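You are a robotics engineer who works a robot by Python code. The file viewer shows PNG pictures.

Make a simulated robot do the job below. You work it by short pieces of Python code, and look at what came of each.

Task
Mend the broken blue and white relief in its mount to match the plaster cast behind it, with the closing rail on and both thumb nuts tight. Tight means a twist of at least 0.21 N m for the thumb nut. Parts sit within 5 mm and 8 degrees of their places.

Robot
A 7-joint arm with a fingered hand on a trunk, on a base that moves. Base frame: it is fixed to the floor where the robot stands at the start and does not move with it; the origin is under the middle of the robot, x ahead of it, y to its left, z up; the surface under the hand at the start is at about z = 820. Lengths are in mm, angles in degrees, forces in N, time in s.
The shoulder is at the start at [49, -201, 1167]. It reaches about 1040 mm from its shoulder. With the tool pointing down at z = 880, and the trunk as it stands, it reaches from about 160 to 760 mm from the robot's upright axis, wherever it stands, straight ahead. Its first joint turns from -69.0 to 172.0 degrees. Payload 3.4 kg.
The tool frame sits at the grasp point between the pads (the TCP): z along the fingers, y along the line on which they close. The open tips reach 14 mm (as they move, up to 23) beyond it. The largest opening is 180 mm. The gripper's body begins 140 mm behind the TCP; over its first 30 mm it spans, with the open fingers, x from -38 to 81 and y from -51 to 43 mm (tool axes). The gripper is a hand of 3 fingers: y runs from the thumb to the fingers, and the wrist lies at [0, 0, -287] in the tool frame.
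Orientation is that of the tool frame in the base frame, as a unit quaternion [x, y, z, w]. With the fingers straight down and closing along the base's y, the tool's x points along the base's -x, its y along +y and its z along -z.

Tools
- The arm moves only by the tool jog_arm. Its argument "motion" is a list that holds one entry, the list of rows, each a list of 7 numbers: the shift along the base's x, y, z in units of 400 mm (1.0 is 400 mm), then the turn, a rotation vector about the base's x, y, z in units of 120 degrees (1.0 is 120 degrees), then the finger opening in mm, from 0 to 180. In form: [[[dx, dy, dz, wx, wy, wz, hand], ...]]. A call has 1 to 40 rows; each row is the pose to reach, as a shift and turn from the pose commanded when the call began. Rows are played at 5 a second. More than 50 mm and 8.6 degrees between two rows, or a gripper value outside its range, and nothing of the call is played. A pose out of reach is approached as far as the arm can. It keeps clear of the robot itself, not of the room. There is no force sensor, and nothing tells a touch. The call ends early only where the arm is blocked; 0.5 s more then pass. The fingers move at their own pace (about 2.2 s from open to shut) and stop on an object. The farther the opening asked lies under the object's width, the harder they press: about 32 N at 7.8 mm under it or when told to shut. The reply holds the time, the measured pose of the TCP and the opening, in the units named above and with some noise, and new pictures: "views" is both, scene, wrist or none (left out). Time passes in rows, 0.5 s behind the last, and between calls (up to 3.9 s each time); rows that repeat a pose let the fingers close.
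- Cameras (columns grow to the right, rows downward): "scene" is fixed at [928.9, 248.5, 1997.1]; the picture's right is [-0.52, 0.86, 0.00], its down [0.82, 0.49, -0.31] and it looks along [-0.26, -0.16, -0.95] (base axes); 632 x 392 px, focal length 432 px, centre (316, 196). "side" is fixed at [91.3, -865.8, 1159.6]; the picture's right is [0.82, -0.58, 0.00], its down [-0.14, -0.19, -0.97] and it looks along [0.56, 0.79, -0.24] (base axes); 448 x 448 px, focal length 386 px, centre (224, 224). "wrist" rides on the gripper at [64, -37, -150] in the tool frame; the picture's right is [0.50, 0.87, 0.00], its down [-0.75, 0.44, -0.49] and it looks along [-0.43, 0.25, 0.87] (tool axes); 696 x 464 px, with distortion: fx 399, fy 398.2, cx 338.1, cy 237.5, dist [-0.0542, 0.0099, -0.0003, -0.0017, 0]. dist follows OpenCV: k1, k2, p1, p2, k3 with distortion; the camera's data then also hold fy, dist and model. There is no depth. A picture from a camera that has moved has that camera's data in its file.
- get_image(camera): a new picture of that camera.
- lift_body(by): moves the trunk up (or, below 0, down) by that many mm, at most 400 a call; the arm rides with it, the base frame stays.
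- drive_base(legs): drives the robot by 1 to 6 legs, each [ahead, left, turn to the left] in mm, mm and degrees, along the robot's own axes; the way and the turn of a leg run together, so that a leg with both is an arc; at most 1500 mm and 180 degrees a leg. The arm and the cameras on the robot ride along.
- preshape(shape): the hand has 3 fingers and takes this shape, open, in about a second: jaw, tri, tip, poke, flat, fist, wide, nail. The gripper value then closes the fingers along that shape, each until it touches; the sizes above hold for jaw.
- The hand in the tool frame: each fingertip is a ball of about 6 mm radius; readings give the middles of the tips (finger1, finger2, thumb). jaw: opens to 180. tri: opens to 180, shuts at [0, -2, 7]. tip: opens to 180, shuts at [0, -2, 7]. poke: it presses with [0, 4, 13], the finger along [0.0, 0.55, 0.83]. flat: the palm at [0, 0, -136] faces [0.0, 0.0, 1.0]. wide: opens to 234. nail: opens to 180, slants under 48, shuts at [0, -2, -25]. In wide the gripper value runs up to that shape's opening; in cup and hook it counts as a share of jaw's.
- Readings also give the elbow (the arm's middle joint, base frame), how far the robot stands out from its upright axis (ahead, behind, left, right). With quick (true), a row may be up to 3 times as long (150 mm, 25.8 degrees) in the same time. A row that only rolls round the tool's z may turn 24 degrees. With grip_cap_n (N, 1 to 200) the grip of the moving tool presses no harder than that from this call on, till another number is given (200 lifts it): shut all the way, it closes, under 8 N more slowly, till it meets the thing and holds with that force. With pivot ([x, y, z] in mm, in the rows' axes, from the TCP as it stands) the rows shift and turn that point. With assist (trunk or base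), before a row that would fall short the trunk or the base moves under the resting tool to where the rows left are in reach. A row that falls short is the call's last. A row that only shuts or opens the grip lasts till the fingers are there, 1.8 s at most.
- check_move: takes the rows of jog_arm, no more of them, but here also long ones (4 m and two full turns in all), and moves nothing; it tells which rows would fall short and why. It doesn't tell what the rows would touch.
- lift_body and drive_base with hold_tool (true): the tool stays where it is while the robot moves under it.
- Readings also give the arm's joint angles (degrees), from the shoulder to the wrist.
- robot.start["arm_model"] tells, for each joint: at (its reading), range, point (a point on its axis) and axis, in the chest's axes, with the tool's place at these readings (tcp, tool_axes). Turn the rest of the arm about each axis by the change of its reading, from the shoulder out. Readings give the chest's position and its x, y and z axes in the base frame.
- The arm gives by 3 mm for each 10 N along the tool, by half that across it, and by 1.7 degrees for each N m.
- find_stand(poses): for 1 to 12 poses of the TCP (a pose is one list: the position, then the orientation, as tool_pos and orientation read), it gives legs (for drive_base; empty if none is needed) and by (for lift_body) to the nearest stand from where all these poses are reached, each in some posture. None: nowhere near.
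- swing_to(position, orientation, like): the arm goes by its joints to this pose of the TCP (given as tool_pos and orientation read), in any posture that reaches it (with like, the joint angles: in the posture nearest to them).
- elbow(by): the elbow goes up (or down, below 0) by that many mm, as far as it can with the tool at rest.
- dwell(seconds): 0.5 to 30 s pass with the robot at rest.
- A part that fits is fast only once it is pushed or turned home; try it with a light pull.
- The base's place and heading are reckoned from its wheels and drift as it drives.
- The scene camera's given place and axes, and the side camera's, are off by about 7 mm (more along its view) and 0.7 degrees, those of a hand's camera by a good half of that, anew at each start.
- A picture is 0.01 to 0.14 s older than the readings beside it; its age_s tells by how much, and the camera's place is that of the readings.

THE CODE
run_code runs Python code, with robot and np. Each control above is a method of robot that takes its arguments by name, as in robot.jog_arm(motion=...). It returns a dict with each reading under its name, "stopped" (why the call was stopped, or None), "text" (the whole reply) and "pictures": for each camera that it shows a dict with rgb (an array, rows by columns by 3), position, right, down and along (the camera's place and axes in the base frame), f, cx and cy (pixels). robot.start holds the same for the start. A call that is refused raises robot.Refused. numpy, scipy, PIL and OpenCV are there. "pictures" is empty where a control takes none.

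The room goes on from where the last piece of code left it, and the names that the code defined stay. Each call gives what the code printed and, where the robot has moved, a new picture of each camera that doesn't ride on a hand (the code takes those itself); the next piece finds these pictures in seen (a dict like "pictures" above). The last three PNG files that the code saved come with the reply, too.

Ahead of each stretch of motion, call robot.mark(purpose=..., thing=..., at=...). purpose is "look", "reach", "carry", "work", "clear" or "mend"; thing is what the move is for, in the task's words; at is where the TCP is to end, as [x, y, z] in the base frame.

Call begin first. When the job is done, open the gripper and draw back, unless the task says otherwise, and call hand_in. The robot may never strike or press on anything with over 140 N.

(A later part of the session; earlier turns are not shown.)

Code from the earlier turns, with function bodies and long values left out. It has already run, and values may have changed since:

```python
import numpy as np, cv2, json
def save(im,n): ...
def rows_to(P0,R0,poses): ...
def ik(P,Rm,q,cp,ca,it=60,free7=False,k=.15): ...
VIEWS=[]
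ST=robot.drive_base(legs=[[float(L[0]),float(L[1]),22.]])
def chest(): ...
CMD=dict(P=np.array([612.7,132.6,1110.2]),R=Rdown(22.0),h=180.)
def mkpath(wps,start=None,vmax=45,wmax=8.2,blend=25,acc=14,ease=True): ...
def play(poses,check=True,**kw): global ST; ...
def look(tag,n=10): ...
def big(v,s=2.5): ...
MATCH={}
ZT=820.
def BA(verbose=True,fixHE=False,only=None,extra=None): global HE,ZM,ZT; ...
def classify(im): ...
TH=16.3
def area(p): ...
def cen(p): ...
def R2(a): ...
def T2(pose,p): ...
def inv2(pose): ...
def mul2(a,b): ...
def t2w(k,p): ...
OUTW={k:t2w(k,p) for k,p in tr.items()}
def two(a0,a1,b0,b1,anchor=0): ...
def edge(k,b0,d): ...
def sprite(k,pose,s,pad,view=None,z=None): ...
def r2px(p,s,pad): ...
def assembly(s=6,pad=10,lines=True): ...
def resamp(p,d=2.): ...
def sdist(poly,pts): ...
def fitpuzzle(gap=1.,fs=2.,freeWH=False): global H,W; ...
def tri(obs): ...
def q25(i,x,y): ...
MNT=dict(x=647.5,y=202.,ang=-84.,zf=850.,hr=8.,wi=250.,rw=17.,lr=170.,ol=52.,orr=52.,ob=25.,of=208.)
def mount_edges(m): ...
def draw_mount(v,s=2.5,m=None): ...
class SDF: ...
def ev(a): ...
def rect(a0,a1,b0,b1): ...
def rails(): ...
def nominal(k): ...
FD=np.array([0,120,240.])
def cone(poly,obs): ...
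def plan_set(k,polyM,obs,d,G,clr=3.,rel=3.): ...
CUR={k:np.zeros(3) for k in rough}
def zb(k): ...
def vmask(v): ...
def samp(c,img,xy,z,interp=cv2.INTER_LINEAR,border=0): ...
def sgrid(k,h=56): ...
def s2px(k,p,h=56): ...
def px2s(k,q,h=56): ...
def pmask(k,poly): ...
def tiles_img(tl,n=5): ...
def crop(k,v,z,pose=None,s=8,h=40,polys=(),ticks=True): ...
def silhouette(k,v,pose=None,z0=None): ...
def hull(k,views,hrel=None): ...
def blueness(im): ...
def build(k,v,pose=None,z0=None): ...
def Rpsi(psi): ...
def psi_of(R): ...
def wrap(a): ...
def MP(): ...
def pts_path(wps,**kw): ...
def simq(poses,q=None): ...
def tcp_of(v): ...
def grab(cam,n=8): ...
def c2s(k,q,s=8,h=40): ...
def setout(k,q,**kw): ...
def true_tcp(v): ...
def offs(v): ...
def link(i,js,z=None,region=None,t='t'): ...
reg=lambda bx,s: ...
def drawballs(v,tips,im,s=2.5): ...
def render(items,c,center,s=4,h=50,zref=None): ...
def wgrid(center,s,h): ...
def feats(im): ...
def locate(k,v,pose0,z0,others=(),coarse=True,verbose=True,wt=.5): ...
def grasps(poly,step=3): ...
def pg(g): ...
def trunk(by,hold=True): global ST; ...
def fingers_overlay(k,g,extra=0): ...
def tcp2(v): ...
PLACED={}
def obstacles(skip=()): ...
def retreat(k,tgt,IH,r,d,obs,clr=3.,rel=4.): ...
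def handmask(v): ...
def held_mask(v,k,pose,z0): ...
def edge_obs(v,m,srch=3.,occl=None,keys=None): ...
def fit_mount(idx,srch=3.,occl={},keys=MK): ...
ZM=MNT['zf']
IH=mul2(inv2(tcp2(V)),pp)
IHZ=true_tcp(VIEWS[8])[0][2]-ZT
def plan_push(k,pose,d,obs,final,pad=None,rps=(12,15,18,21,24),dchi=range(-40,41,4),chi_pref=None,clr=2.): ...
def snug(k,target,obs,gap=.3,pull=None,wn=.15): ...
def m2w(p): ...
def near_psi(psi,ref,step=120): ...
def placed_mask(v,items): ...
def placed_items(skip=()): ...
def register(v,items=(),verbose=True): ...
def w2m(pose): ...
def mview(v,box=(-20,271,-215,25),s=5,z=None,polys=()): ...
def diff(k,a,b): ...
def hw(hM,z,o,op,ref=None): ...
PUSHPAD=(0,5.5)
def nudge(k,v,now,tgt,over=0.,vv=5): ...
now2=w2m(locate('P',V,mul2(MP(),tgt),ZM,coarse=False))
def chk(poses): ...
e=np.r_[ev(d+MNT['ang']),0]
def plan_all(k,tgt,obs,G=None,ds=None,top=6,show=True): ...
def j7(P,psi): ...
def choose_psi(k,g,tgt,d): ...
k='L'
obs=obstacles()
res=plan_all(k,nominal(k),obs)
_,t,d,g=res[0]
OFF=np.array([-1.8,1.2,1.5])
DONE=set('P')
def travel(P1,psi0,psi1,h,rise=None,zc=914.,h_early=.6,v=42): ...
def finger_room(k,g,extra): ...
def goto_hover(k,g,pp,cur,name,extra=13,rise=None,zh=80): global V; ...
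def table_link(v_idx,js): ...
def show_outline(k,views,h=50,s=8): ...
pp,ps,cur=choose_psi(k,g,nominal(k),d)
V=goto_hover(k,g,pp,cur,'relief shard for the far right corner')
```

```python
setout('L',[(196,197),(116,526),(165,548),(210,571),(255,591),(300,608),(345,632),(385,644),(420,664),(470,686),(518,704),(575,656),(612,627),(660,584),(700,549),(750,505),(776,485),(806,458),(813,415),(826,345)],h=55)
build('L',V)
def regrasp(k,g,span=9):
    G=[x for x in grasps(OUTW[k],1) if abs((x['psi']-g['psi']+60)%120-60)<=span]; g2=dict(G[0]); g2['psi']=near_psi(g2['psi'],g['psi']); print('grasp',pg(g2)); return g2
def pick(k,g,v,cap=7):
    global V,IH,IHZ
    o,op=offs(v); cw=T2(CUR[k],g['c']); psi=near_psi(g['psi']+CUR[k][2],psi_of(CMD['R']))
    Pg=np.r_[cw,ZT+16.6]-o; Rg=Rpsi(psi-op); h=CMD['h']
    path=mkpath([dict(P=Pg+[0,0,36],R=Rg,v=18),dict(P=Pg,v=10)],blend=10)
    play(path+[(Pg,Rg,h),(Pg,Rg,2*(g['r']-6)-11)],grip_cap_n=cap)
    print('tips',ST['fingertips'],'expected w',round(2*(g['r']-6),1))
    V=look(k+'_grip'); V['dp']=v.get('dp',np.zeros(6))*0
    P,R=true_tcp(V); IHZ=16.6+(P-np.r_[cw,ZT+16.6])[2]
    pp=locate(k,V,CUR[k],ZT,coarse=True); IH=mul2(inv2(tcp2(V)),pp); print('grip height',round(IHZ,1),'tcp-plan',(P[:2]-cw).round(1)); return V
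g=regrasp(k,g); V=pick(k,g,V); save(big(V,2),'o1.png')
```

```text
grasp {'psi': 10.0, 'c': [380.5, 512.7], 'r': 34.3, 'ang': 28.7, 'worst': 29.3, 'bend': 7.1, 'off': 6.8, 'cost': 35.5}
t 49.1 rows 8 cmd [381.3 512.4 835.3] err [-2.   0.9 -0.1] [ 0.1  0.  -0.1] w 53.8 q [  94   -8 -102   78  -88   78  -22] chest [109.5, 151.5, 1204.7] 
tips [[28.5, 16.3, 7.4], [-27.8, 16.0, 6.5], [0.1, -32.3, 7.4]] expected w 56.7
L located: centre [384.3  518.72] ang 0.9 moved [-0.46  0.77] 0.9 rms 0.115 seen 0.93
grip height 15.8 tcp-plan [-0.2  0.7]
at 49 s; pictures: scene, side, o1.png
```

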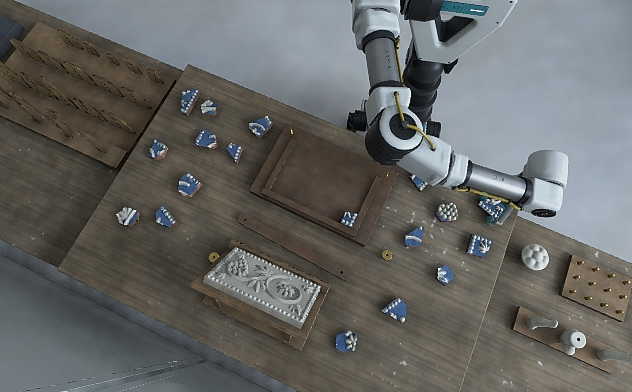

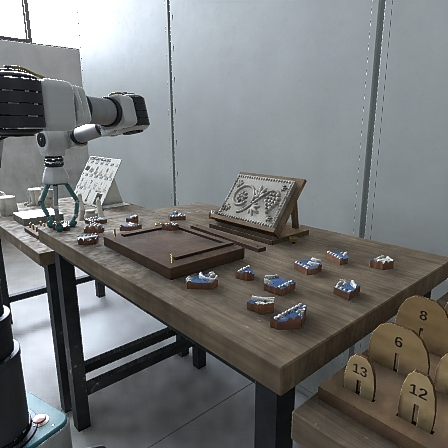

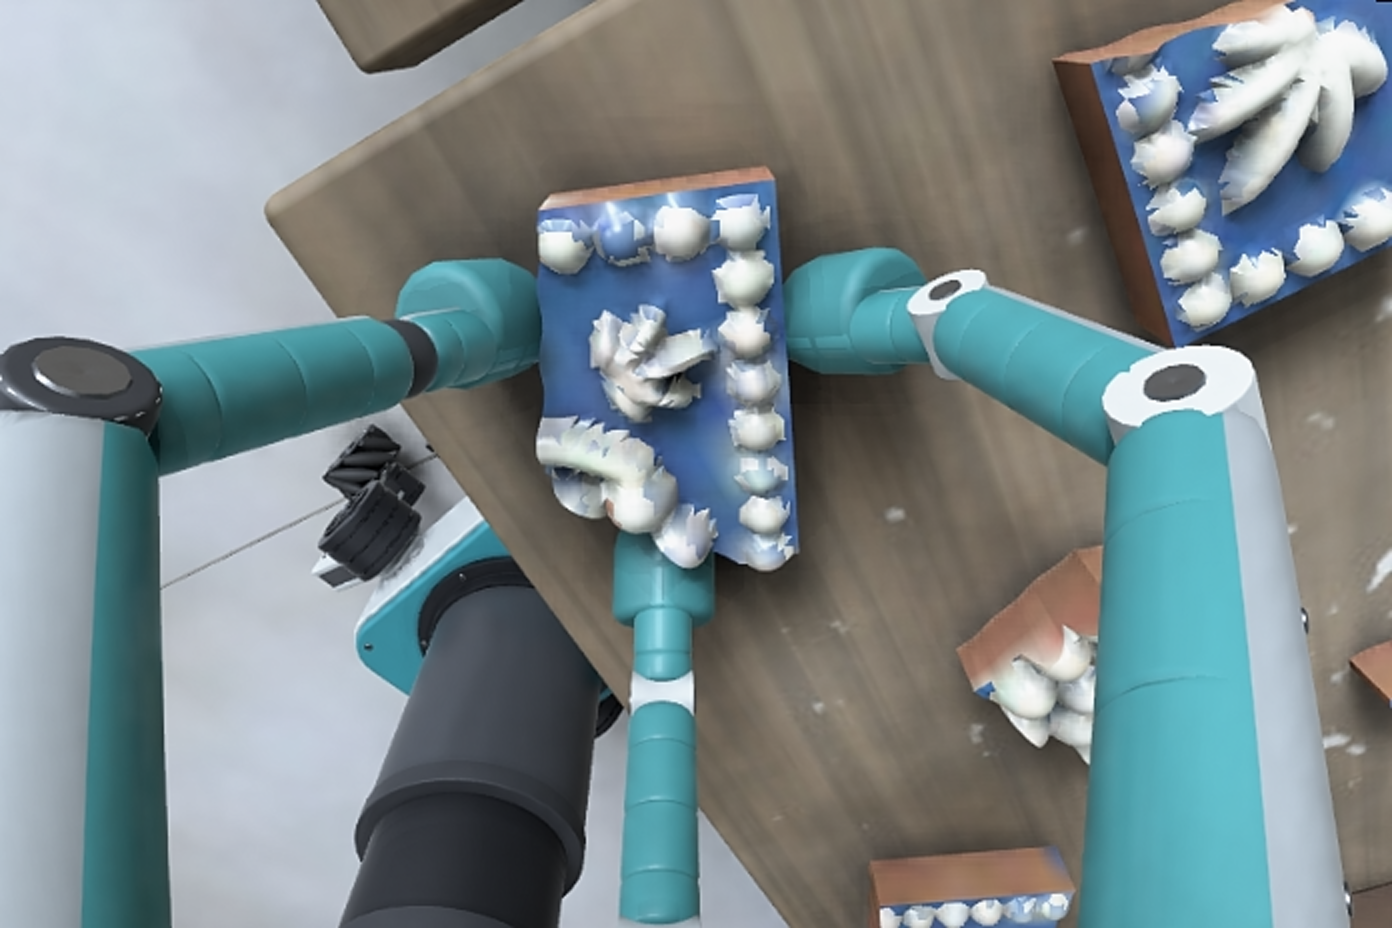

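```python
def tips_r(): return np.linalg.norm(np.array(ST['fingertips'])[:,:2],axis=1).mean()
def carry(k,tgt,d,t,name,ps_ref,pp_ref,setM=None,via=None,zc=916.):
    global V
    setM=np.r_[tgt[:2]-t*ev(d),tgt[2]] if setM is None else setM; tw=mul2(mul2(MP(),setM),inv2(IH))
    robot.mark(purpose='carry',thing=name,at=[tw[0],tw[1],ZM+IHZ])
    p0=near_psi(psi_of(CMD['R']),pp_ref,360); p1=near_psi(tw[2],ps_ref,360)
    rise=[dict(P=[*CMD['P'][:2],zc],v=28,b=42)]+(via or [])
    play(mkpath(travel(np.r_[tw[:2],ZM+IHZ+40]-OFF,p0,p1,CMD['h'],rise=rise,zc=zc,v=38)))
    V=look(k+'_over'); return setM
def check_over(k):
    global IH
    z0=true_tcp(V)[0][2]-IHZ; register(V,[(k,mul2(tcp2(V),IH),z0)]); z0=true_tcp(V)[0][2]-IHZ
    pp=locate(k,V,mul2(tcp2(V),IH),z0,coarse=False); IH=mul2(inv2(tcp2(V)),pp)
def show_set(k,setM,tgt,box=None,s=6):
    t2=mul2(setM,inv2(IH)); c=t2[:2]; box=box or (c[0]-85,c[0]+85,c[1]-60,c[1]+85)
    polys=[(T2(p,OUTW[j]),(255,255,0)) for j,p in PLACED.items()]+[(T2(setM,OUTW[k]),(0,255,0)),(T2(tgt,OUTW[k]),(255,0,255))]+[(c+(tips_r()+5)*e+6*ev(np.arange(0,360,15.)),(255,0,0)) for e in ev(t2[2]+FD)]
    return mview(V,box,s,polys=polys)
tgt=two(OUTW['L'][0],OUTW['L'][-1],(MNT['wi']-.5,-.5),(MNT['wi']-.5,-50)); 
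if abs(wrap(tgt[2]-nominal('L')[2]))>10: tgt=None
print(T2(tgt,OUTW['L']).round(1)[[0,1,10,18,19]],diff('L',tgt,nominal('L')))
for d in(30,38,46,54,62): print(d,retreat('L',tgt,IH,tips_r(),d,obs,rel=5.5))
d=42; t=retreat('L',tgt,IH,tips_r(),d,obs,rel=5.5)
setM=carry('L',tgt,d,t,'relief shard for the far right corner',ps,pp); check_over('L'); save(show_set('L',setM,tgt),'o1.png'); save(draw_mount(V,2),'o2.png')
```

```text
[[ 2.503e+02 -5.000e-01]
 [ 2.080e+02 -2.000e-01]
 [ 1.978e+02 -5.420e+01]
 [ 2.414e+02 -8.180e+01]
 [ 2.503e+02 -8.140e+01]] [2.13 1.   0.06]
30 22.0
38 24.0
46 27.5
54 32.5
62 40.5
t 53.7 rows 20 cmd [608.3 -11.5 905.8] err [-1.8 -1.2  1.9] [-0.1  0.   0. ] w 53.5 q [ 102   77 -102  113  -90   86    1] chest [110.7, 145.1, 1212.5] 
reg n 93 ['Bin', 'Bout', 'OF', 'OR', 'Rin', 'Rout'] med 0.19 dp [ 0.73 -0.3   0.95  0.06  0.01 -0.07] offs [-0.38  0.3   0.97] -0.15
L located: centre [614.93 -13.36] ang 288.85 moved [0.76 0.08] 0.57 rms 0.117 seen 0.93
at 54 s; pictures: scene, side, o1.png, o2.png
```

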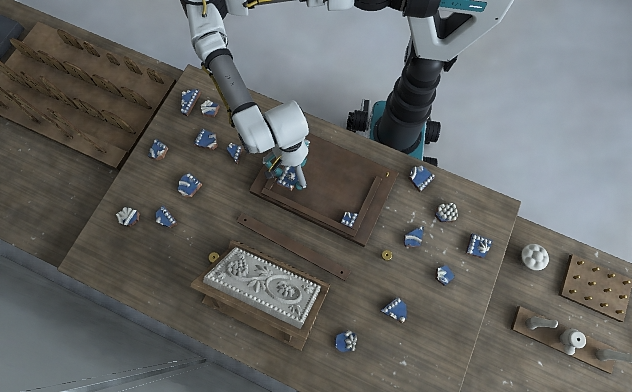

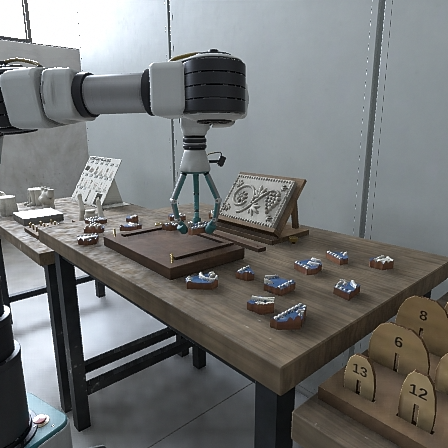

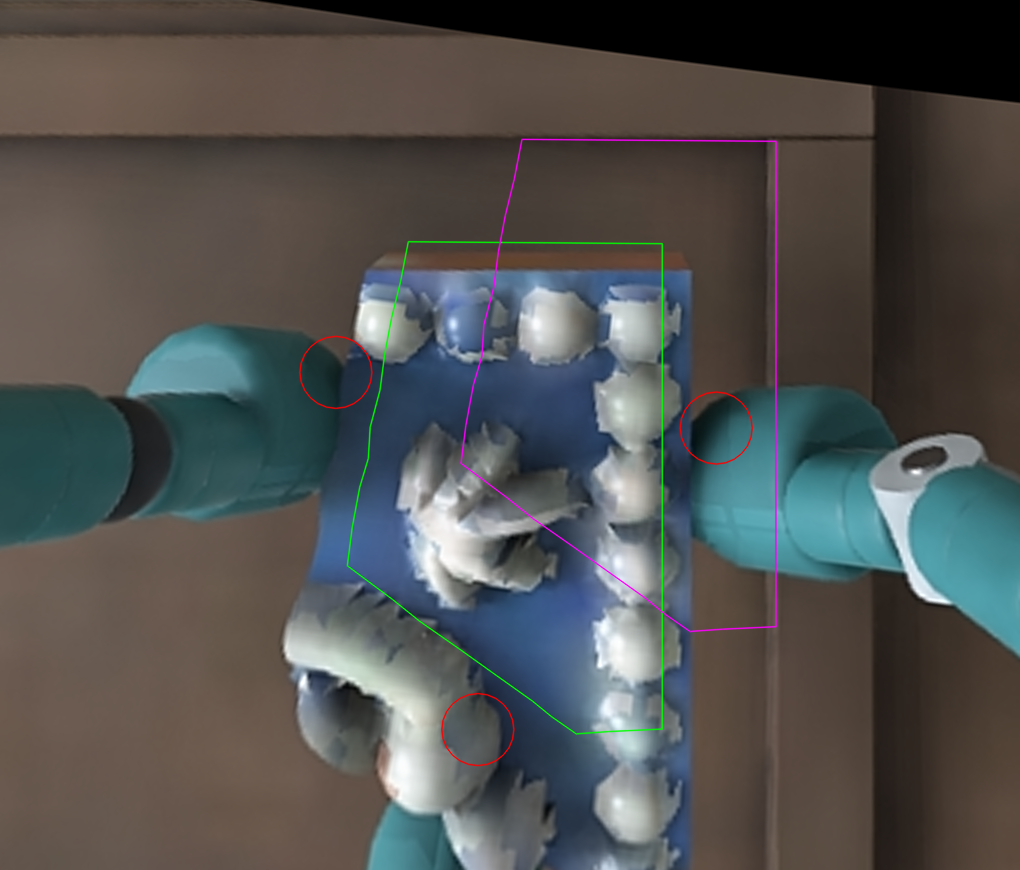

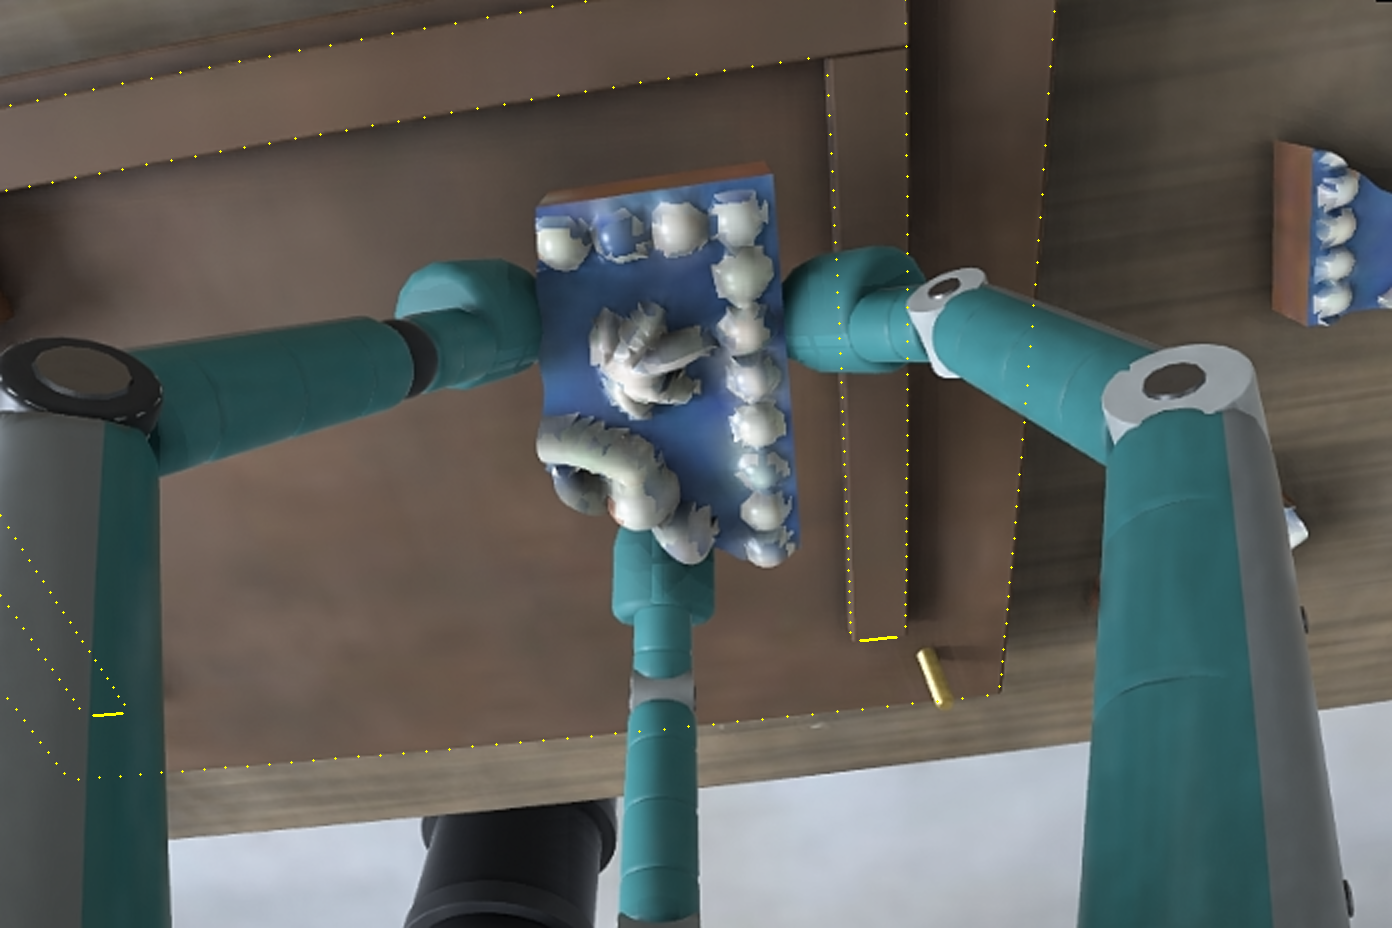

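```python
def set_down(k,setM,tgt,d,obs,rel=11.,pu=None,name='the set-down shard, to slide it home',**kw):
    global V,PU
    o,op=offs(V); t2M=mul2(setM,inv2(IH)); tw=mul2(MP(),t2M)
    if pu is None:
        C=plan_push(k,setM,d,obs,tgt,pad=PUSHPAD,chi_pref=t2M[2]+180,**kw); pu=C[0]
    PU=pu; print('push',pg(pu))
    Pd=np.r_[tw[:2],ZM+IHZ-.3]-o; Rd=Rpsi(tw[2]-op); w=ST['width']+rel
    path=mkpath([dict(P=Pd+[0,0,22],R=Rd,v=14),dict(P=Pd,v=8)],blend=6)+[(Pd,Rd,CMD['h']),(Pd,Rd,w)]
    play(path)
    psi_p=near_psi(pu['chi']+180+MNT['ang'],psi_of(Rd)); Pp=np.r_[m2w(pu['hc']-6*ev(d)),ZM+16+38]-o
    robot.mark(purpose='reach',thing=name,at=[Pp[0],Pp[1],ZM+16])
    play(mkpath([dict(P=Pd+[0,0,40],v=16,b=9),dict(P=Pp,R=Rpsi(psi_p-op),h=2*(pu['rp']-6),hk=1.5)]))
    print('tips r',np.linalg.norm(np.array(ST['fingertips'])[:,:2],axis=1).round(1))
    V=look(k+'_set'); register(V,[(k,mul2(MP(),setM),ZM)])
    now=w2m(locate(k,V,mul2(MP(),setM),ZM,others=placed_items())); print('vs plan',diff(k,now,setM),'to go',diff(k,tgt,now)); return now
def show_push(k,now,tgt,pu,s=6):
    c=cen(T2(now,OUTW[k])); box=(c[0]-90,c[0]+90,c[1]-65,c[1]+75); M=mul2(tgt,inv2(now)); f=pu['hc']+pu['rp']*ev(pu['chi']+np.array([60,-60,180.]))
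    polys=[(T2(p,OUTW[j]),(255,255,0)) for j,p in PLACED.items()]+[(T2(now,OUTW[k]),(0,255,0)),(T2(tgt,OUTW[k]),(255,0,255))]+[(q+6*ev(np.arange(0,360,15.)),(255,0,0)) for q in np.vstack([f,T2(M,f)])]
    return mview(V,box,s,polys=polys)
def replan_push(k,now,tgt,obs,d=None):
    if d is None: dv=diff(k,tgt,now); d=np.degrees(np.arctan2(dv[1],dv[0]))
    C=plan_push(k,now,d,obs,tgt,pad=PUSHPAD,rps=(PU['rp'],),dchi=PU['chi']-d+np.arange(-4,4.1,1)); print('d',round(d,1),pg(C[0])); return C[0],d
now=set_down('L',setM,tgt,d,obs); pu,d=replan_push('L',now,tgt,obs); save(show_push('L',now,tgt,pu),'o1.png')
```

```text
push {'hc': [186.3, -96.3], 'chi': 54, 'rp': 21, 'worst': 11.3, 'inc': 11.3, 'bend': 8.699999809265137, 'lat': [5.5, -30.6], 'cl': 18.100000381469727, 'cost': 13.0}
t 56.0 rows 7 cmd [606.2 -10.6 866. ] err [-2.1  1.2  1.5] [-0.1 -0.1 -0.1] w 63.6 q [  98   76 -103  113  -93   82    2] chest [110.6, 145.2, 1212.5] 
t 58.4 rows 9 cmd [565.7   9.9 904.5] err [-2.6 -0.4  0.3] [ 0.1 -0.1  0.1] w 29.3 q [ 100   76 -101  121  -91   86   37] chest [107.8, 144.4, 1214.3] 
tips r [20.5 20.2 20.9]
reg n 81 ['Bin', 'Bout', 'Lend', 'Lin', 'Lout', 'OF', 'OL', 'OR', 'Rin', 'Rout'] med 0.23 dp [-0.56  0.41  0.83 -0.13 -0.03  0.17] offs [-1.3   1.35  1.6 ] 0.12
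L located: centre [612.5  -11.44] ang -71.17 moved [-0.26  1.08] 0.4 rms 0.108 seen 0.84
vs plan [-1.1  -0.16  0.4 ] to go [20.05 17.23 -0.4 ]
d 40.7 {'hc': [182.8, -94.6], 'chi': 54.0, 'rp': 21, 'worst': 7.0, 'inc': 15.6, 'bend': 37.599998474121094, 'lat': [6.9, -27.3], 'cl': 20.799999237060547, 'cost': 12.0}
at 58 s; pictures: scene, side, o1.png
```

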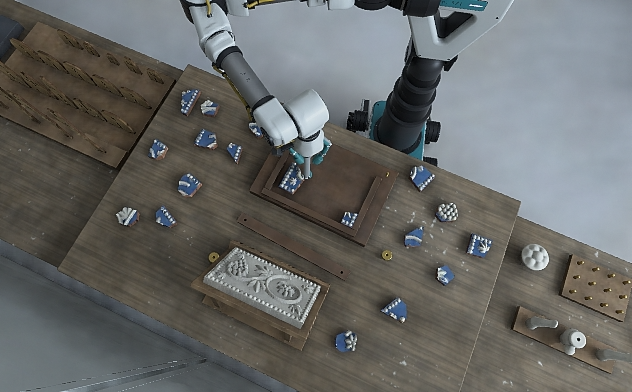

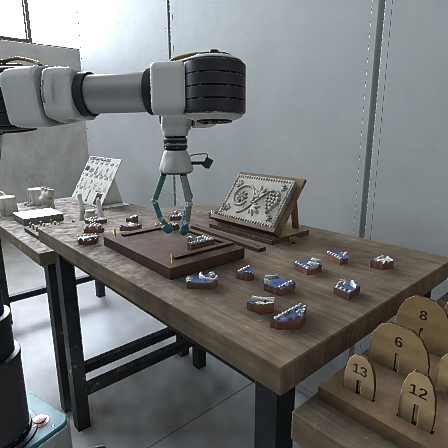

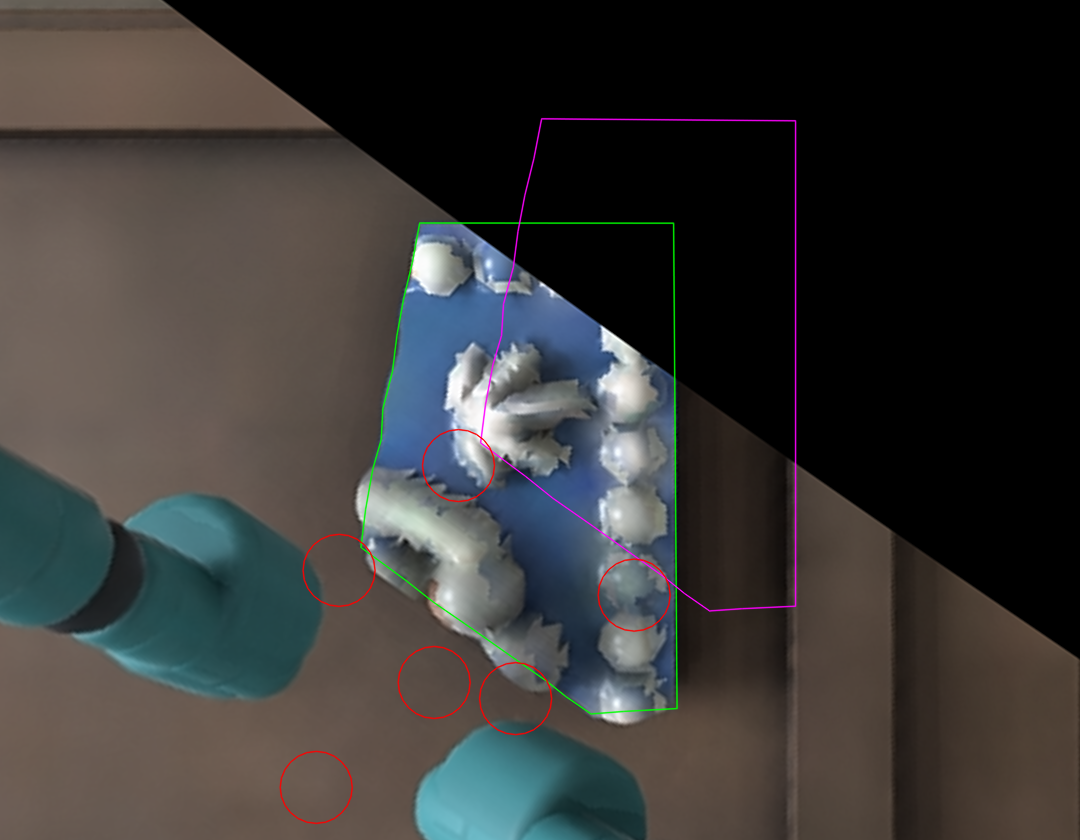

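```python
def rerank(C,chi_pref=None,clr=2.):
    for c in C:
        c['cost']=c['worst']+.2*c['inc']+.5*min(c['bend'],60)-2.*min(c['lat'][0],-c['lat'][1],13)+(0 if chi_pref is None else .1*abs((c['chi']-chi_pref+60)%120-60))+8*max(0,clr+1.5-c['cl'])
    return sorted(C,key=lambda a:a['cost'])
_plan_push=plan_push
def plan_push(k,pose,d,obs,final,chi_pref=None,**kw):
    C=_plan_push(k,pose,d,obs,final,chi_pref=chi_pref,**kw)
    poly=T2(pose,OUTW[k]); S=resamp(poly,.5); tS=np.roll(S,-3,0)-np.roll(S,3,0); nS=np.c_[tS[:,1],-tS[:,0]]; nS/=np.linalg.norm(nS,axis=1)[:,None]
    for c in C:
        f=c['hc']+c['rp']*ev(c['chi']+np.array([60,-60.])); ii=np.linalg.norm(S[None]-f[:,None],axis=-1).argmin(1)
        c['bend']=max(0,max(np.degrees(np.arccos(np.clip(nS[(i-7)%len(S)]@nS[(i+7)%len(S)],-1,1))) for i in ii)-12)
    return rerank(C,chi_pref)
C=plan_push('L',now,d,obs,tgt,pad=PUSHPAD,rps=(17,21,25),dchi=range(-40,41,2))
for c_ in C[:8]: print(pg(c_))
C=[c for c in C if c['rp']==21]; pu=C[0]; print(pg(pu)); save(show_push('L',now,tgt,pu),'o1.png')
```

```text
{'hc': [172.1, -72.8], 'chi': 20.7, 'rp': 25, 'worst': 7.8, 'inc': 45.3, 'bend': 0, 'lat': [22.2, -13.1], 'cl': 24.200000762939453, 'cost': -9.1}
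{'hc': [172.8, -74.2], 'chi': 22.7, 'rp': 25, 'worst': 9.6, 'inc': 45.5, 'bend': 0, 'lat': [21.3, -14.5], 'cl': 25.399999618530273, 'cost': -7.3}
{'hc': [172.8, -74.2], 'chi': 22.7, 'rp': 25, 'worst': 9.6, 'inc': 45.5, 'bend': 0, 'lat': [21.3, -14.5], 'cl': 25.399999618530273, 'cost': -7.3}
{'hc': [173.5, -75.6], 'chi': 24.7, 'rp': 25, 'worst': 13.2, 'inc': 45.5, 'bend': 0, 'lat': [20.4, -15.9], 'cl': 26.700000762939453, 'cost': -3.7}
{'hc': [171.4, -70.8], 'chi': 18.7, 'rp': 25, 'worst': 8.7, 'inc': 54.3, 'bend': 0, 'lat': [22.9, -11.3], 'cl': 22.299999237060547, 'cost': -3.0}
{'hc': [171.7, -71.8], 'chi': 18.7, 'rp': 21, 'worst': 5.4, 'inc': 45.3, 'bend': 0, 'lat': [20.0, -8.4], 'cl': 27.299999237060547, 'cost': -2.4}
{'hc': [171.7, -71.8], 'chi': 18.7, 'rp': 21, 'worst': 5.4, 'inc': 45.3, 'bend': 0, 'lat': [20.0, -8.4], 'cl': 27.299999237060547, 'cost': -2.4}
{'hc': [170.9, -69.9], 'chi': 16.7, 'rp': 25, 'worst': 7.5, 'inc': 56.1, 'bend': 0, 'lat': [23.1, -10.4], 'cl': 21.600000381469727, 'cost': -2.1}
{'hc': [171.7, -71.8], 'chi': 18.7, 'rp': 21, 'worst': 5.4, 'inc': 45.3, 'bend': 0, 'lat': [20.0, -8.4], 'cl': 27.299999237060547, 'cost': -2.4}
at 58 s; pictures: o1.png
```

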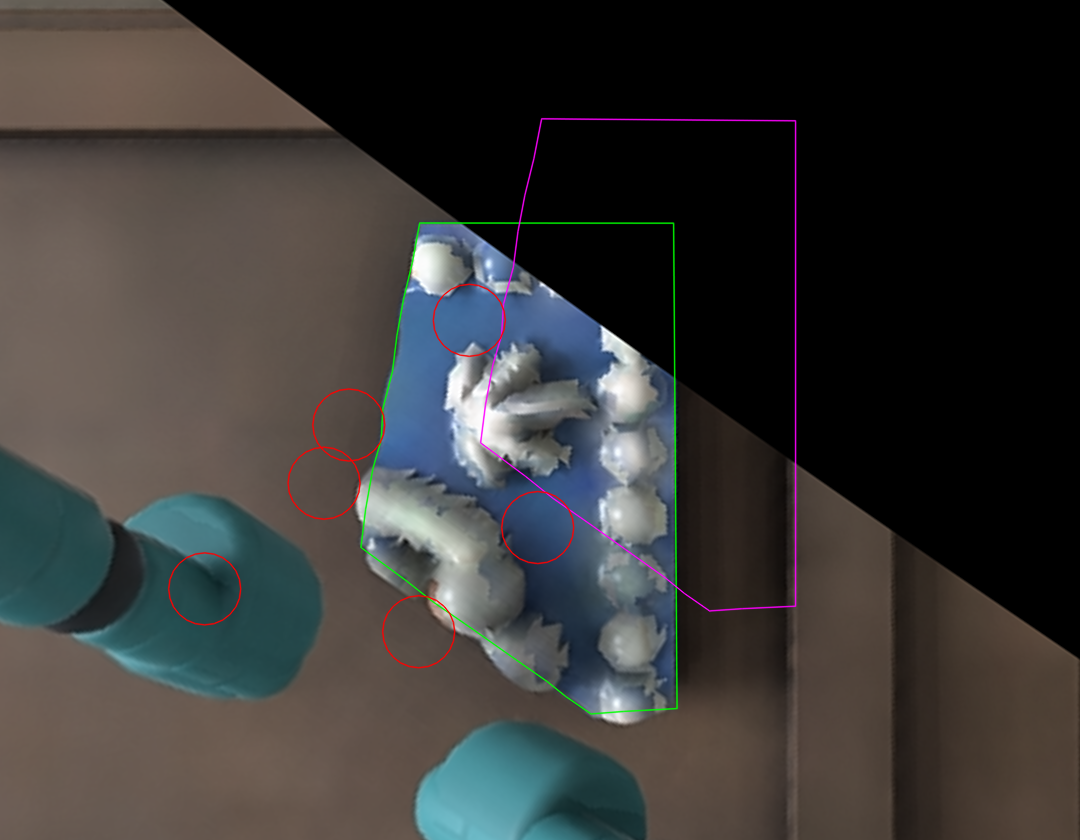

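```python
ZP=ZM+16.0
def push(k,now,tgt,pu,d,name,over=.3,backd=7.,mid=None,short=0.):
    global V
    o,op=offs(V); h0=np.r_[pu['hc'],pu['chi']+180]; rel=mul2(inv2(now),h0); h1=mul2(tgt,rel); back=np.r_[-backd*ev(d),0]
    last=h0 if mid is None else mul2(mid,rel); e=h1[:2]-last[:2]; e/=np.linalg.norm(e); h1=h1+np.r_[(over-short)*e,0]
    f=(h0+back)[:2]+pu['rp']*ev(pu['chi']+np.array([60,-60,180.])); print('start room',(sdist(T2(now,OUTW[k]),f)-6).round(1),(obstacles()(f)-6).round(1))
    robot.mark(purpose='work',thing=name,at=[*m2w(h1[:2]),ZP])
    w=[dict(hw(h0+back,ZM+45,o,op),h=2*(pu['rp']-6),v=20,b=4,hk=2),dict(hw(h0+back,ZP,o,op),v=10,b=2.5)]
    if mid is not None: w.append(dict(hw(last,ZP,o,op),v=7,b=4))
    w.append(dict(hw(h1,ZP,o,op),v=7))
    play(mkpath(w))
    return check_pushed(k,tgt)
def check_pushed(k,tgt,guess=None):
    global V
    V=look(k+'_push'); register(V,[(k,mul2(MP(),tgt),ZM)])
    now2=w2m(locate(k,V,mul2(MP(),tgt if guess is None else guess),ZM,others=placed_items([k]))); print('to go',diff(k,tgt,now2),'gap',obstacles([k])(resamp(T2(now2,OUTW[k]),1.)).min().round(2),'tips r',np.linalg.norm(np.array(ST['fingertips'])[:,:2],axis=1).round(1))
    return now2
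def show_done(k,now2,s=8):
    c=cen(T2(now2,OUTW[k])); box=(c[0]-80,c[0]+80,c[1]-55,c[1]+55)
    return mview(V,box,s,polys=[(T2(p,OUTW[j]),(255,255,0)) for j,p in PLACED.items() if j!=k]+[(T2(now2,OUTW[k]),(0,255,0))])
pu=plan_push('L',now,d,obs,tgt,pad=PUSHPAD,rps=(25,),dchi=range(-40,41,2))[0]
now2=push('L',now,tgt,pu,d,'slide the shard into the far right corner of the mount',backd=8); save(show_done('L',now2),'o1.png'); save(draw_mount(V,2),'o2.png')
```

```text
start room [ 4.8  7.4 32.4] [47.3 59.4 80.8]
t 62.7 rows 18 cmd [612.6   2.6 865.9] err [-2.2  0.2  0.9] [-0.2  0.2 -0.3] w 36.6 q [  94   74 -101  111  -93   81   65] chest [108.2, 144.2, 1218.0] 
reg n 62 ['Bin', 'Bout', 'Lin', 'OB1', 'OF', 'Rend', 'Rin', 'Rout'] med 0.33 dp [ 0.68  0.44  1.12  0.02 -0.   -0.07] offs [-1.64  2.12  2.35] -0.25
L located: centre [630.68 -29.25] ang -71.09 moved [-0.79  0.59] 0.48 rms 0.117 seen 0.89
to go [ 0.66  0.73 -0.48] gap 0.75 tips r [24.1 26.3 25.4]
at 63 s; pictures: scene, side, o1.png, o2.png
```

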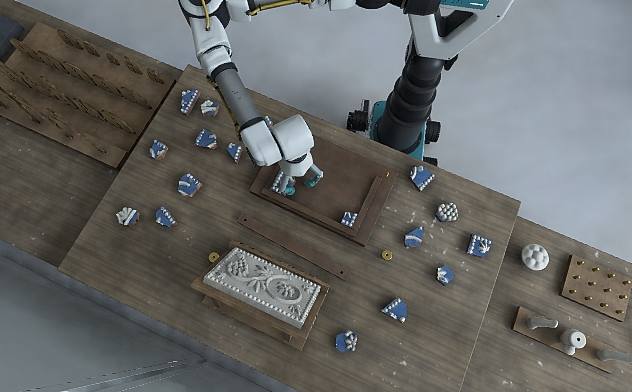

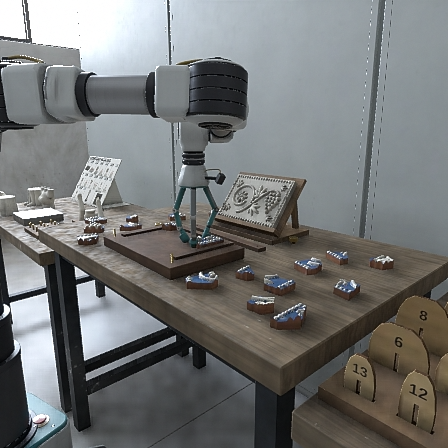

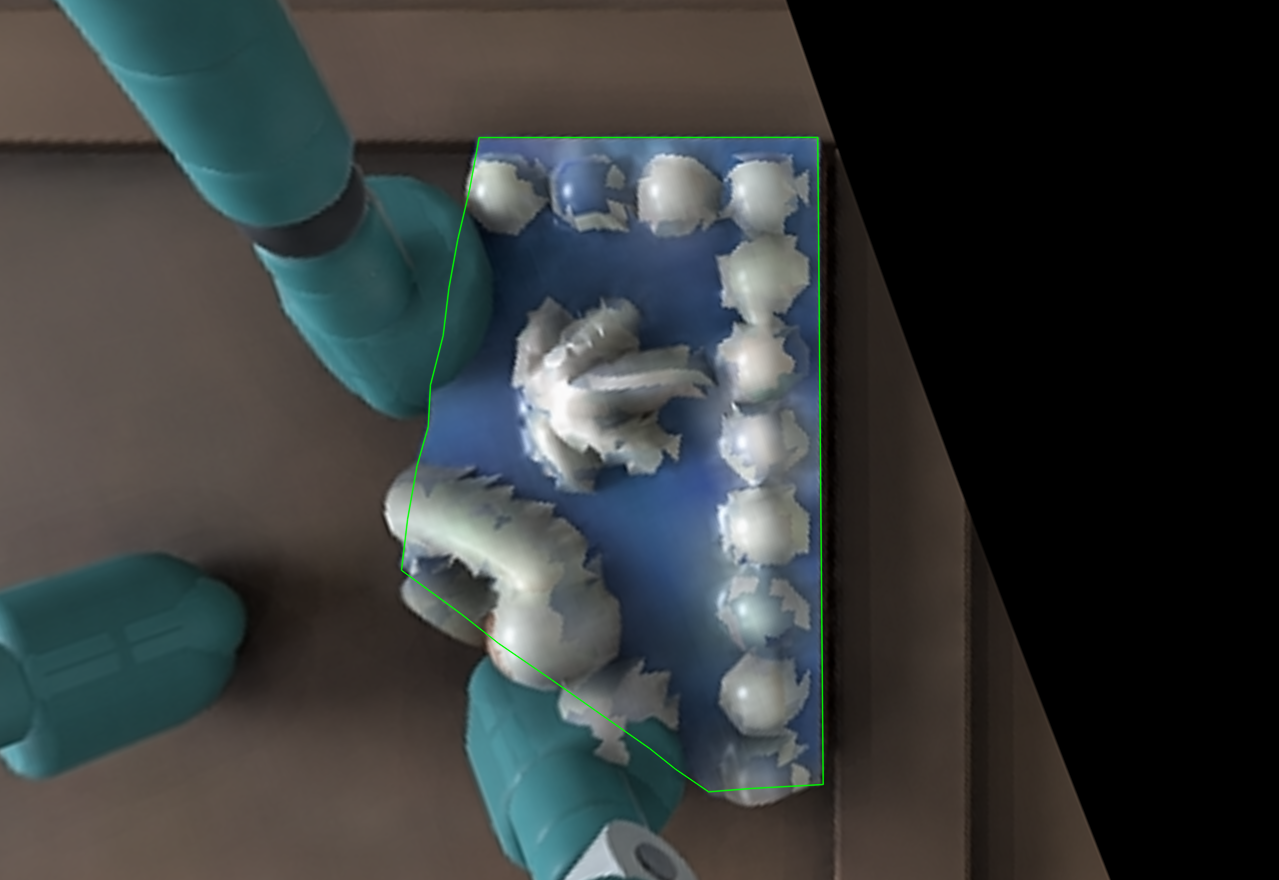

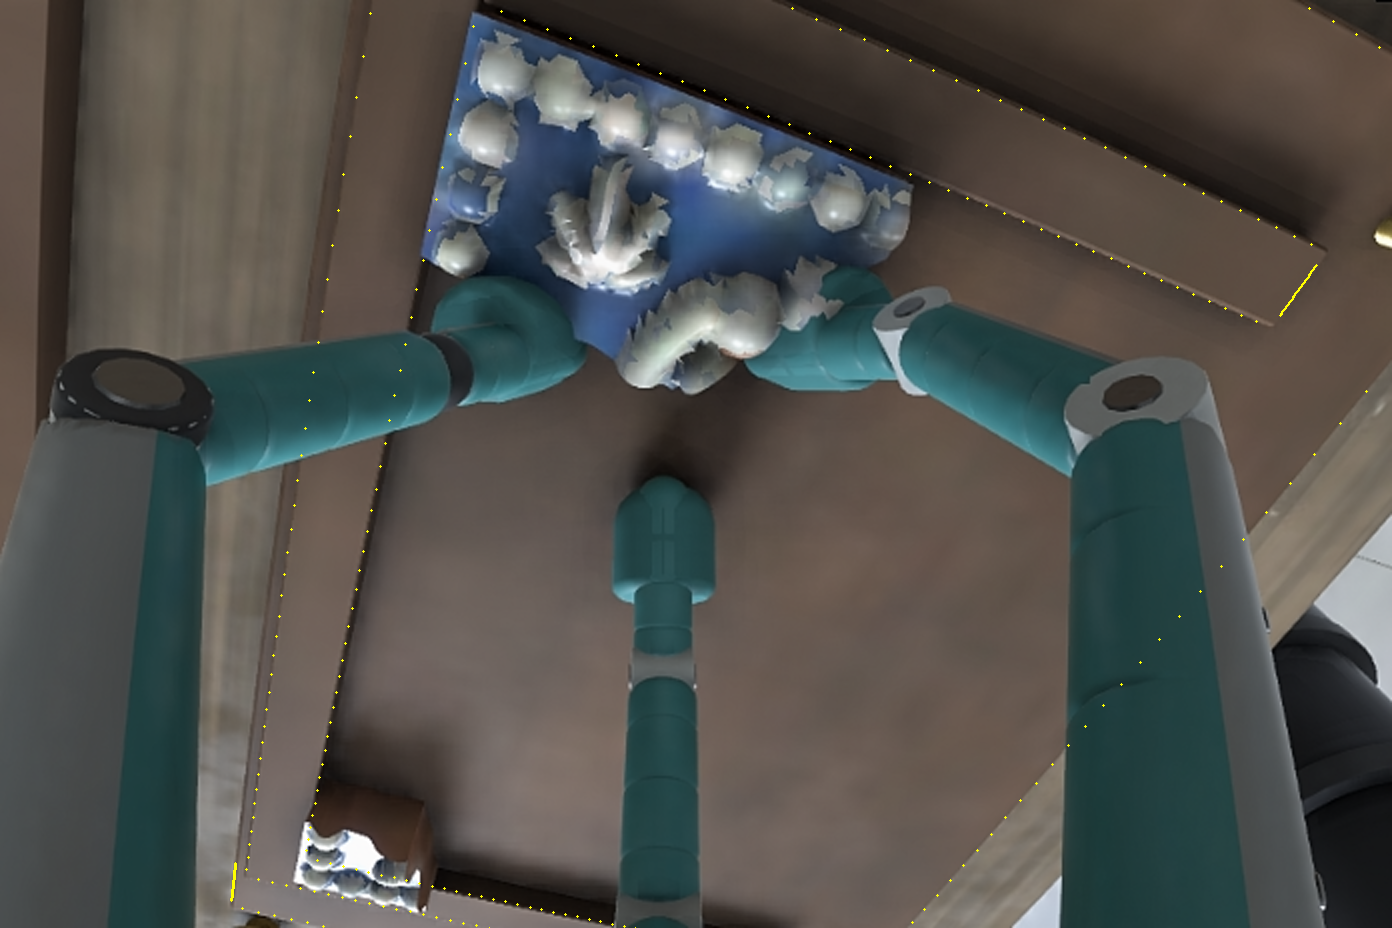

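```python
PLACED['L']=now2; DONE.add('L')
def leave(d,back=4.):
    e=np.r_[ev(d+MNT['ang']),0]; return [dict(P=CMD['P']-back*e,v=8,b=2),dict(P=CMD['P']-(back+2)*e+[0,0,50],v=25,b=14)]
def target_for(k,gap=.4):
    obs=obstacles(); return snug(k,nominal(k),obs,gap,pull=3.),obs
def next_shard(k,name,dprev,links,pickg=0,extra=13,zh=80):
    global tgt,obs,g,d,pp,ps,V
    tgt,obs=target_for(k); res=plan_all(k,tgt,obs,top=4); _,t,d,g=res[pickg]; pp,ps,cur=choose_psi(k,g,tgt,d)
    V=goto_hover(k,g,pp,cur,name,rise=leave(dprev),extra=extra,zh=zh); table_link(len(VIEWS)-1,links); locate(k,V,CUR[k],ZT)
def vi(tag): return [i for i,v in enumerate(VIEWS) if v['tag']==tag][-1]
next_shard('J','relief shard with the grape stem, back row',d,(1,2,vi('L_hover')))
save(show_outline('J',[V,VIEWS[2]],h=45),'o1.png')
```

```text
J cone 0.0 78.0 centre 39.0
   40.0 t 27.0 d 47 {'psi': 76.0, 'c': [404.5, 294.7], 'r': 35.2, 'ang': 21.4, 'worst': 21.4, 'bend': 28.8, 'off': 2.3, 'cost': 27.6}
   40.7 t 30.0 d 39 {'psi': 100.0, 'c': [402.5, 296.8], 'r': 36.1, 'ang': 22.8, 'worst': 22.8, 'bend': 20.6, 'off': 3.5, 'cost': 28.7}
   41.6 t 31.0 d 39 {'psi': 74.0, 'c': [405.0, 294.5], 'r': 35.2, 'ang': 22.0, 'worst': 22.0, 'bend': 36.0, 'off': 2.2, 'cost': 29.2}
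   41.6 t 26.0 d 47 {'psi': 52.0, 'c': [408.3, 295.9], 'r': 36.3, 'ang': 25.2, 'worst': 25.2, 'bend': 16.7, 'off': 2.3, 'cost': 29.6}
yaw options [(np.float64(158.0), np.float64(196.0), np.float64(124.0), np.float64(115.0)), (np.float64(300.0), np.float64(316.0), np.float64(244.0), np.float64(115.0))] j7=0 at 235 178
room [21.3 12. ]
t 66.4 rows 16 cmd [406.3 293.5 900. ] err [-1.1  0.5  2.5] [-0.1  0.1 -0. ] w 83.7 q [ 96  24 -96 117 -90  84  39] chest [108.5, 147.9, 1214.0] 
tips r [47.6 48.5 48.3]
table matches 14 dp [ 0.91 -0.06  0.32 -0.05 -0.02  0.  ] offs [-0.94  0.25  2.86]
J located: centre [406.58 296.13] ang -0.18 moved [ 0.54 -0.26] -0.18 rms 0.183 seen 1.0
at 66 s; pictures: scene, side, o1.png
```

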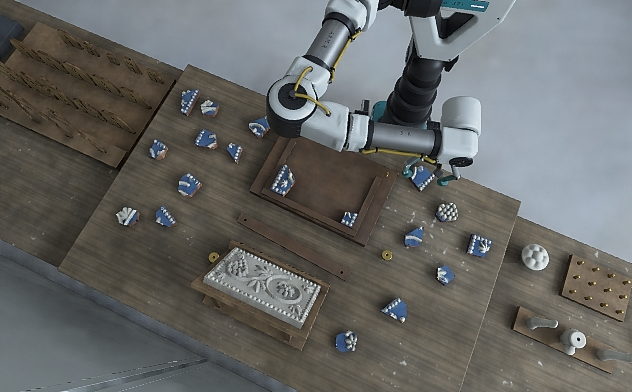

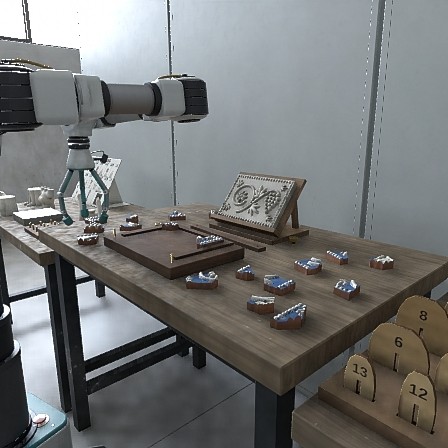

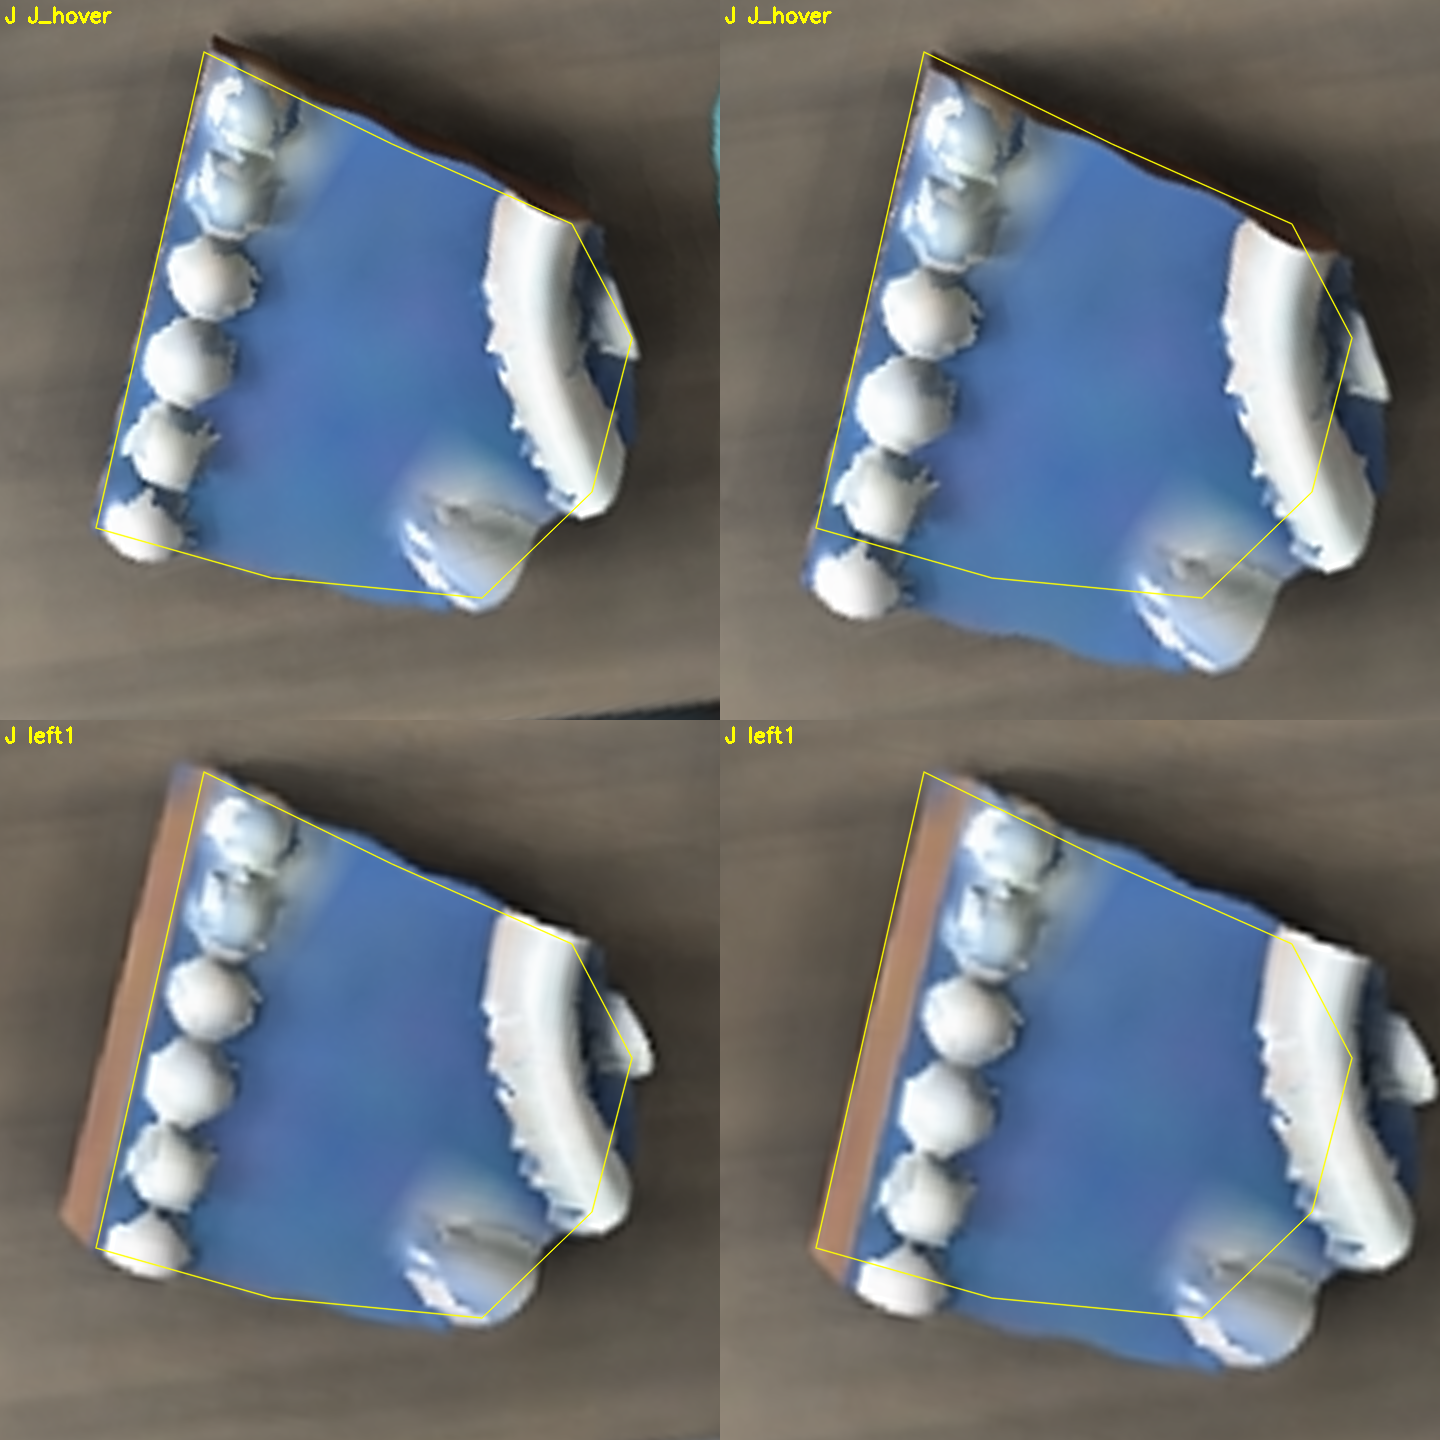

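```python
setout('J',[(208,51),(93,530),(140,544),(185,552),(230,566),(280,572),(330,586),(375,601),(420,604),(482,603),(520,560),(555,520),(598,488),(622,460),(636,435),(634,365),(622,310),(604,262),(602,233),(578,223),(510,193),(470,167),(420,150),(375,121),(325,102),(265,76)],h=45)
build('J',V); k='J'
tgt,obs=target_for(k); print(T2(tgt,OUTW[k]).round(1)[[0,1]],diff(k,tgt,nominal(k)))
g=regrasp(k,g); print(finger_room(k,g,CMD['h']/2+6-g['r'])); V=pick(k,g,V); save(big(V,1.5),'o2.png')
def best_retreat(k,tgt,obs,rel=5.5,w=8.):
    pm=T2(tgt,OUTW[k]); dd,sc=cone(pm,obs); okd=dd[sc>0]; dc=dd[sc.argmax()]; half=max(4,min(dc-okd.min(),okd.max()-dc)); r=[]
    for d in dc+np.array([-.45,-.3,-.15,0,.15,.3,.45])*half:
        t=retreat(k,tgt,IH,tips_r(),d,obs,rel=rel); r.append((.4*t+w*abs(d-dc)/half,d,t))
    print('cone',okd.min(),okd.max(),[(round(b),c) for a,b,c in r]); return min(r)[1:]
assert abs(tips_r()-g['r']+1.7)<2.5
d,t=best_retreat(k,tgt,obs)
setM=carry(k,tgt,d,t,'relief shard with the grape stem, back row',ps,pp); check_over(k); save(show_set(k,setM,tgt),'o1.png')
```

```text
[[206.2  -0.4]
 [144.6  -0.5]] [1.35 0.5  0.56]
grasp {'psi': 77.0, 'c': [403.8, 294.0], 'r': 35.8, 'ang': 19.2, 'worst': 19.9, 'bend': 35.4, 'off': 2.8, 'cost': 27.1}
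(np.float64(21.25715714029289), np.float64(11.652031971800092))
t 69.0 rows 8 cmd [404.8 293.8 835.3] err [-1.9  0.8  1.1] [ 0.   0.  -0.3] w 57.3 q [  90   23 -101  116  -98   80   39] chest [108.5, 147.9, 1214.0] 
tips [[30.7, 17.2, 7.1], [-30.3, 16.2, 6.9], [0.0, -33.4, 7.1]] expected w 59.5
J located: centre [407.29 296.78] ang -0.31 moved [1.21 1.08] -0.31 rms 0.117 seen 0.91
grip height 15.0 tcp-plan [0.5 1.5]
cone 0.0 79.0 [(22, np.float64(50.5)), (28, np.float64(40.5)), (34, np.float64(34.5)), (40, np.float64(30.0)), (46, np.float64(27.0)), (52, np.float64(24.5)), (58, np.float64(23.0))]
t 73.0 rows 16 cmd [614.8  47.7 904.9] err [-2.8 -0.1  0.6] [-0.1 -0.1 -0.3] w 56.5 q [ 94  67 -95 110 -92  86  59] chest [107.3, 145.8, 1221.9] 
reg n 87 ['Bin', 'Bout', 'Lend', 'Lin', 'Lout', 'OB1', 'OF', 'OL', 'Rend', 'Rin'] med 0.11 dp [ 1.46 -0.85 -0.37  0.03 -0.01 -0.08] offs [-1.45  0.26  1.4 ] -0.36
J located: centre [615.15  45.13] ang 288.94 moved [-0.39 -0.37] 0.5 rms 0.128 seen 0.92
at 73 s; pictures: scene, side, o2.png, o1.png
```

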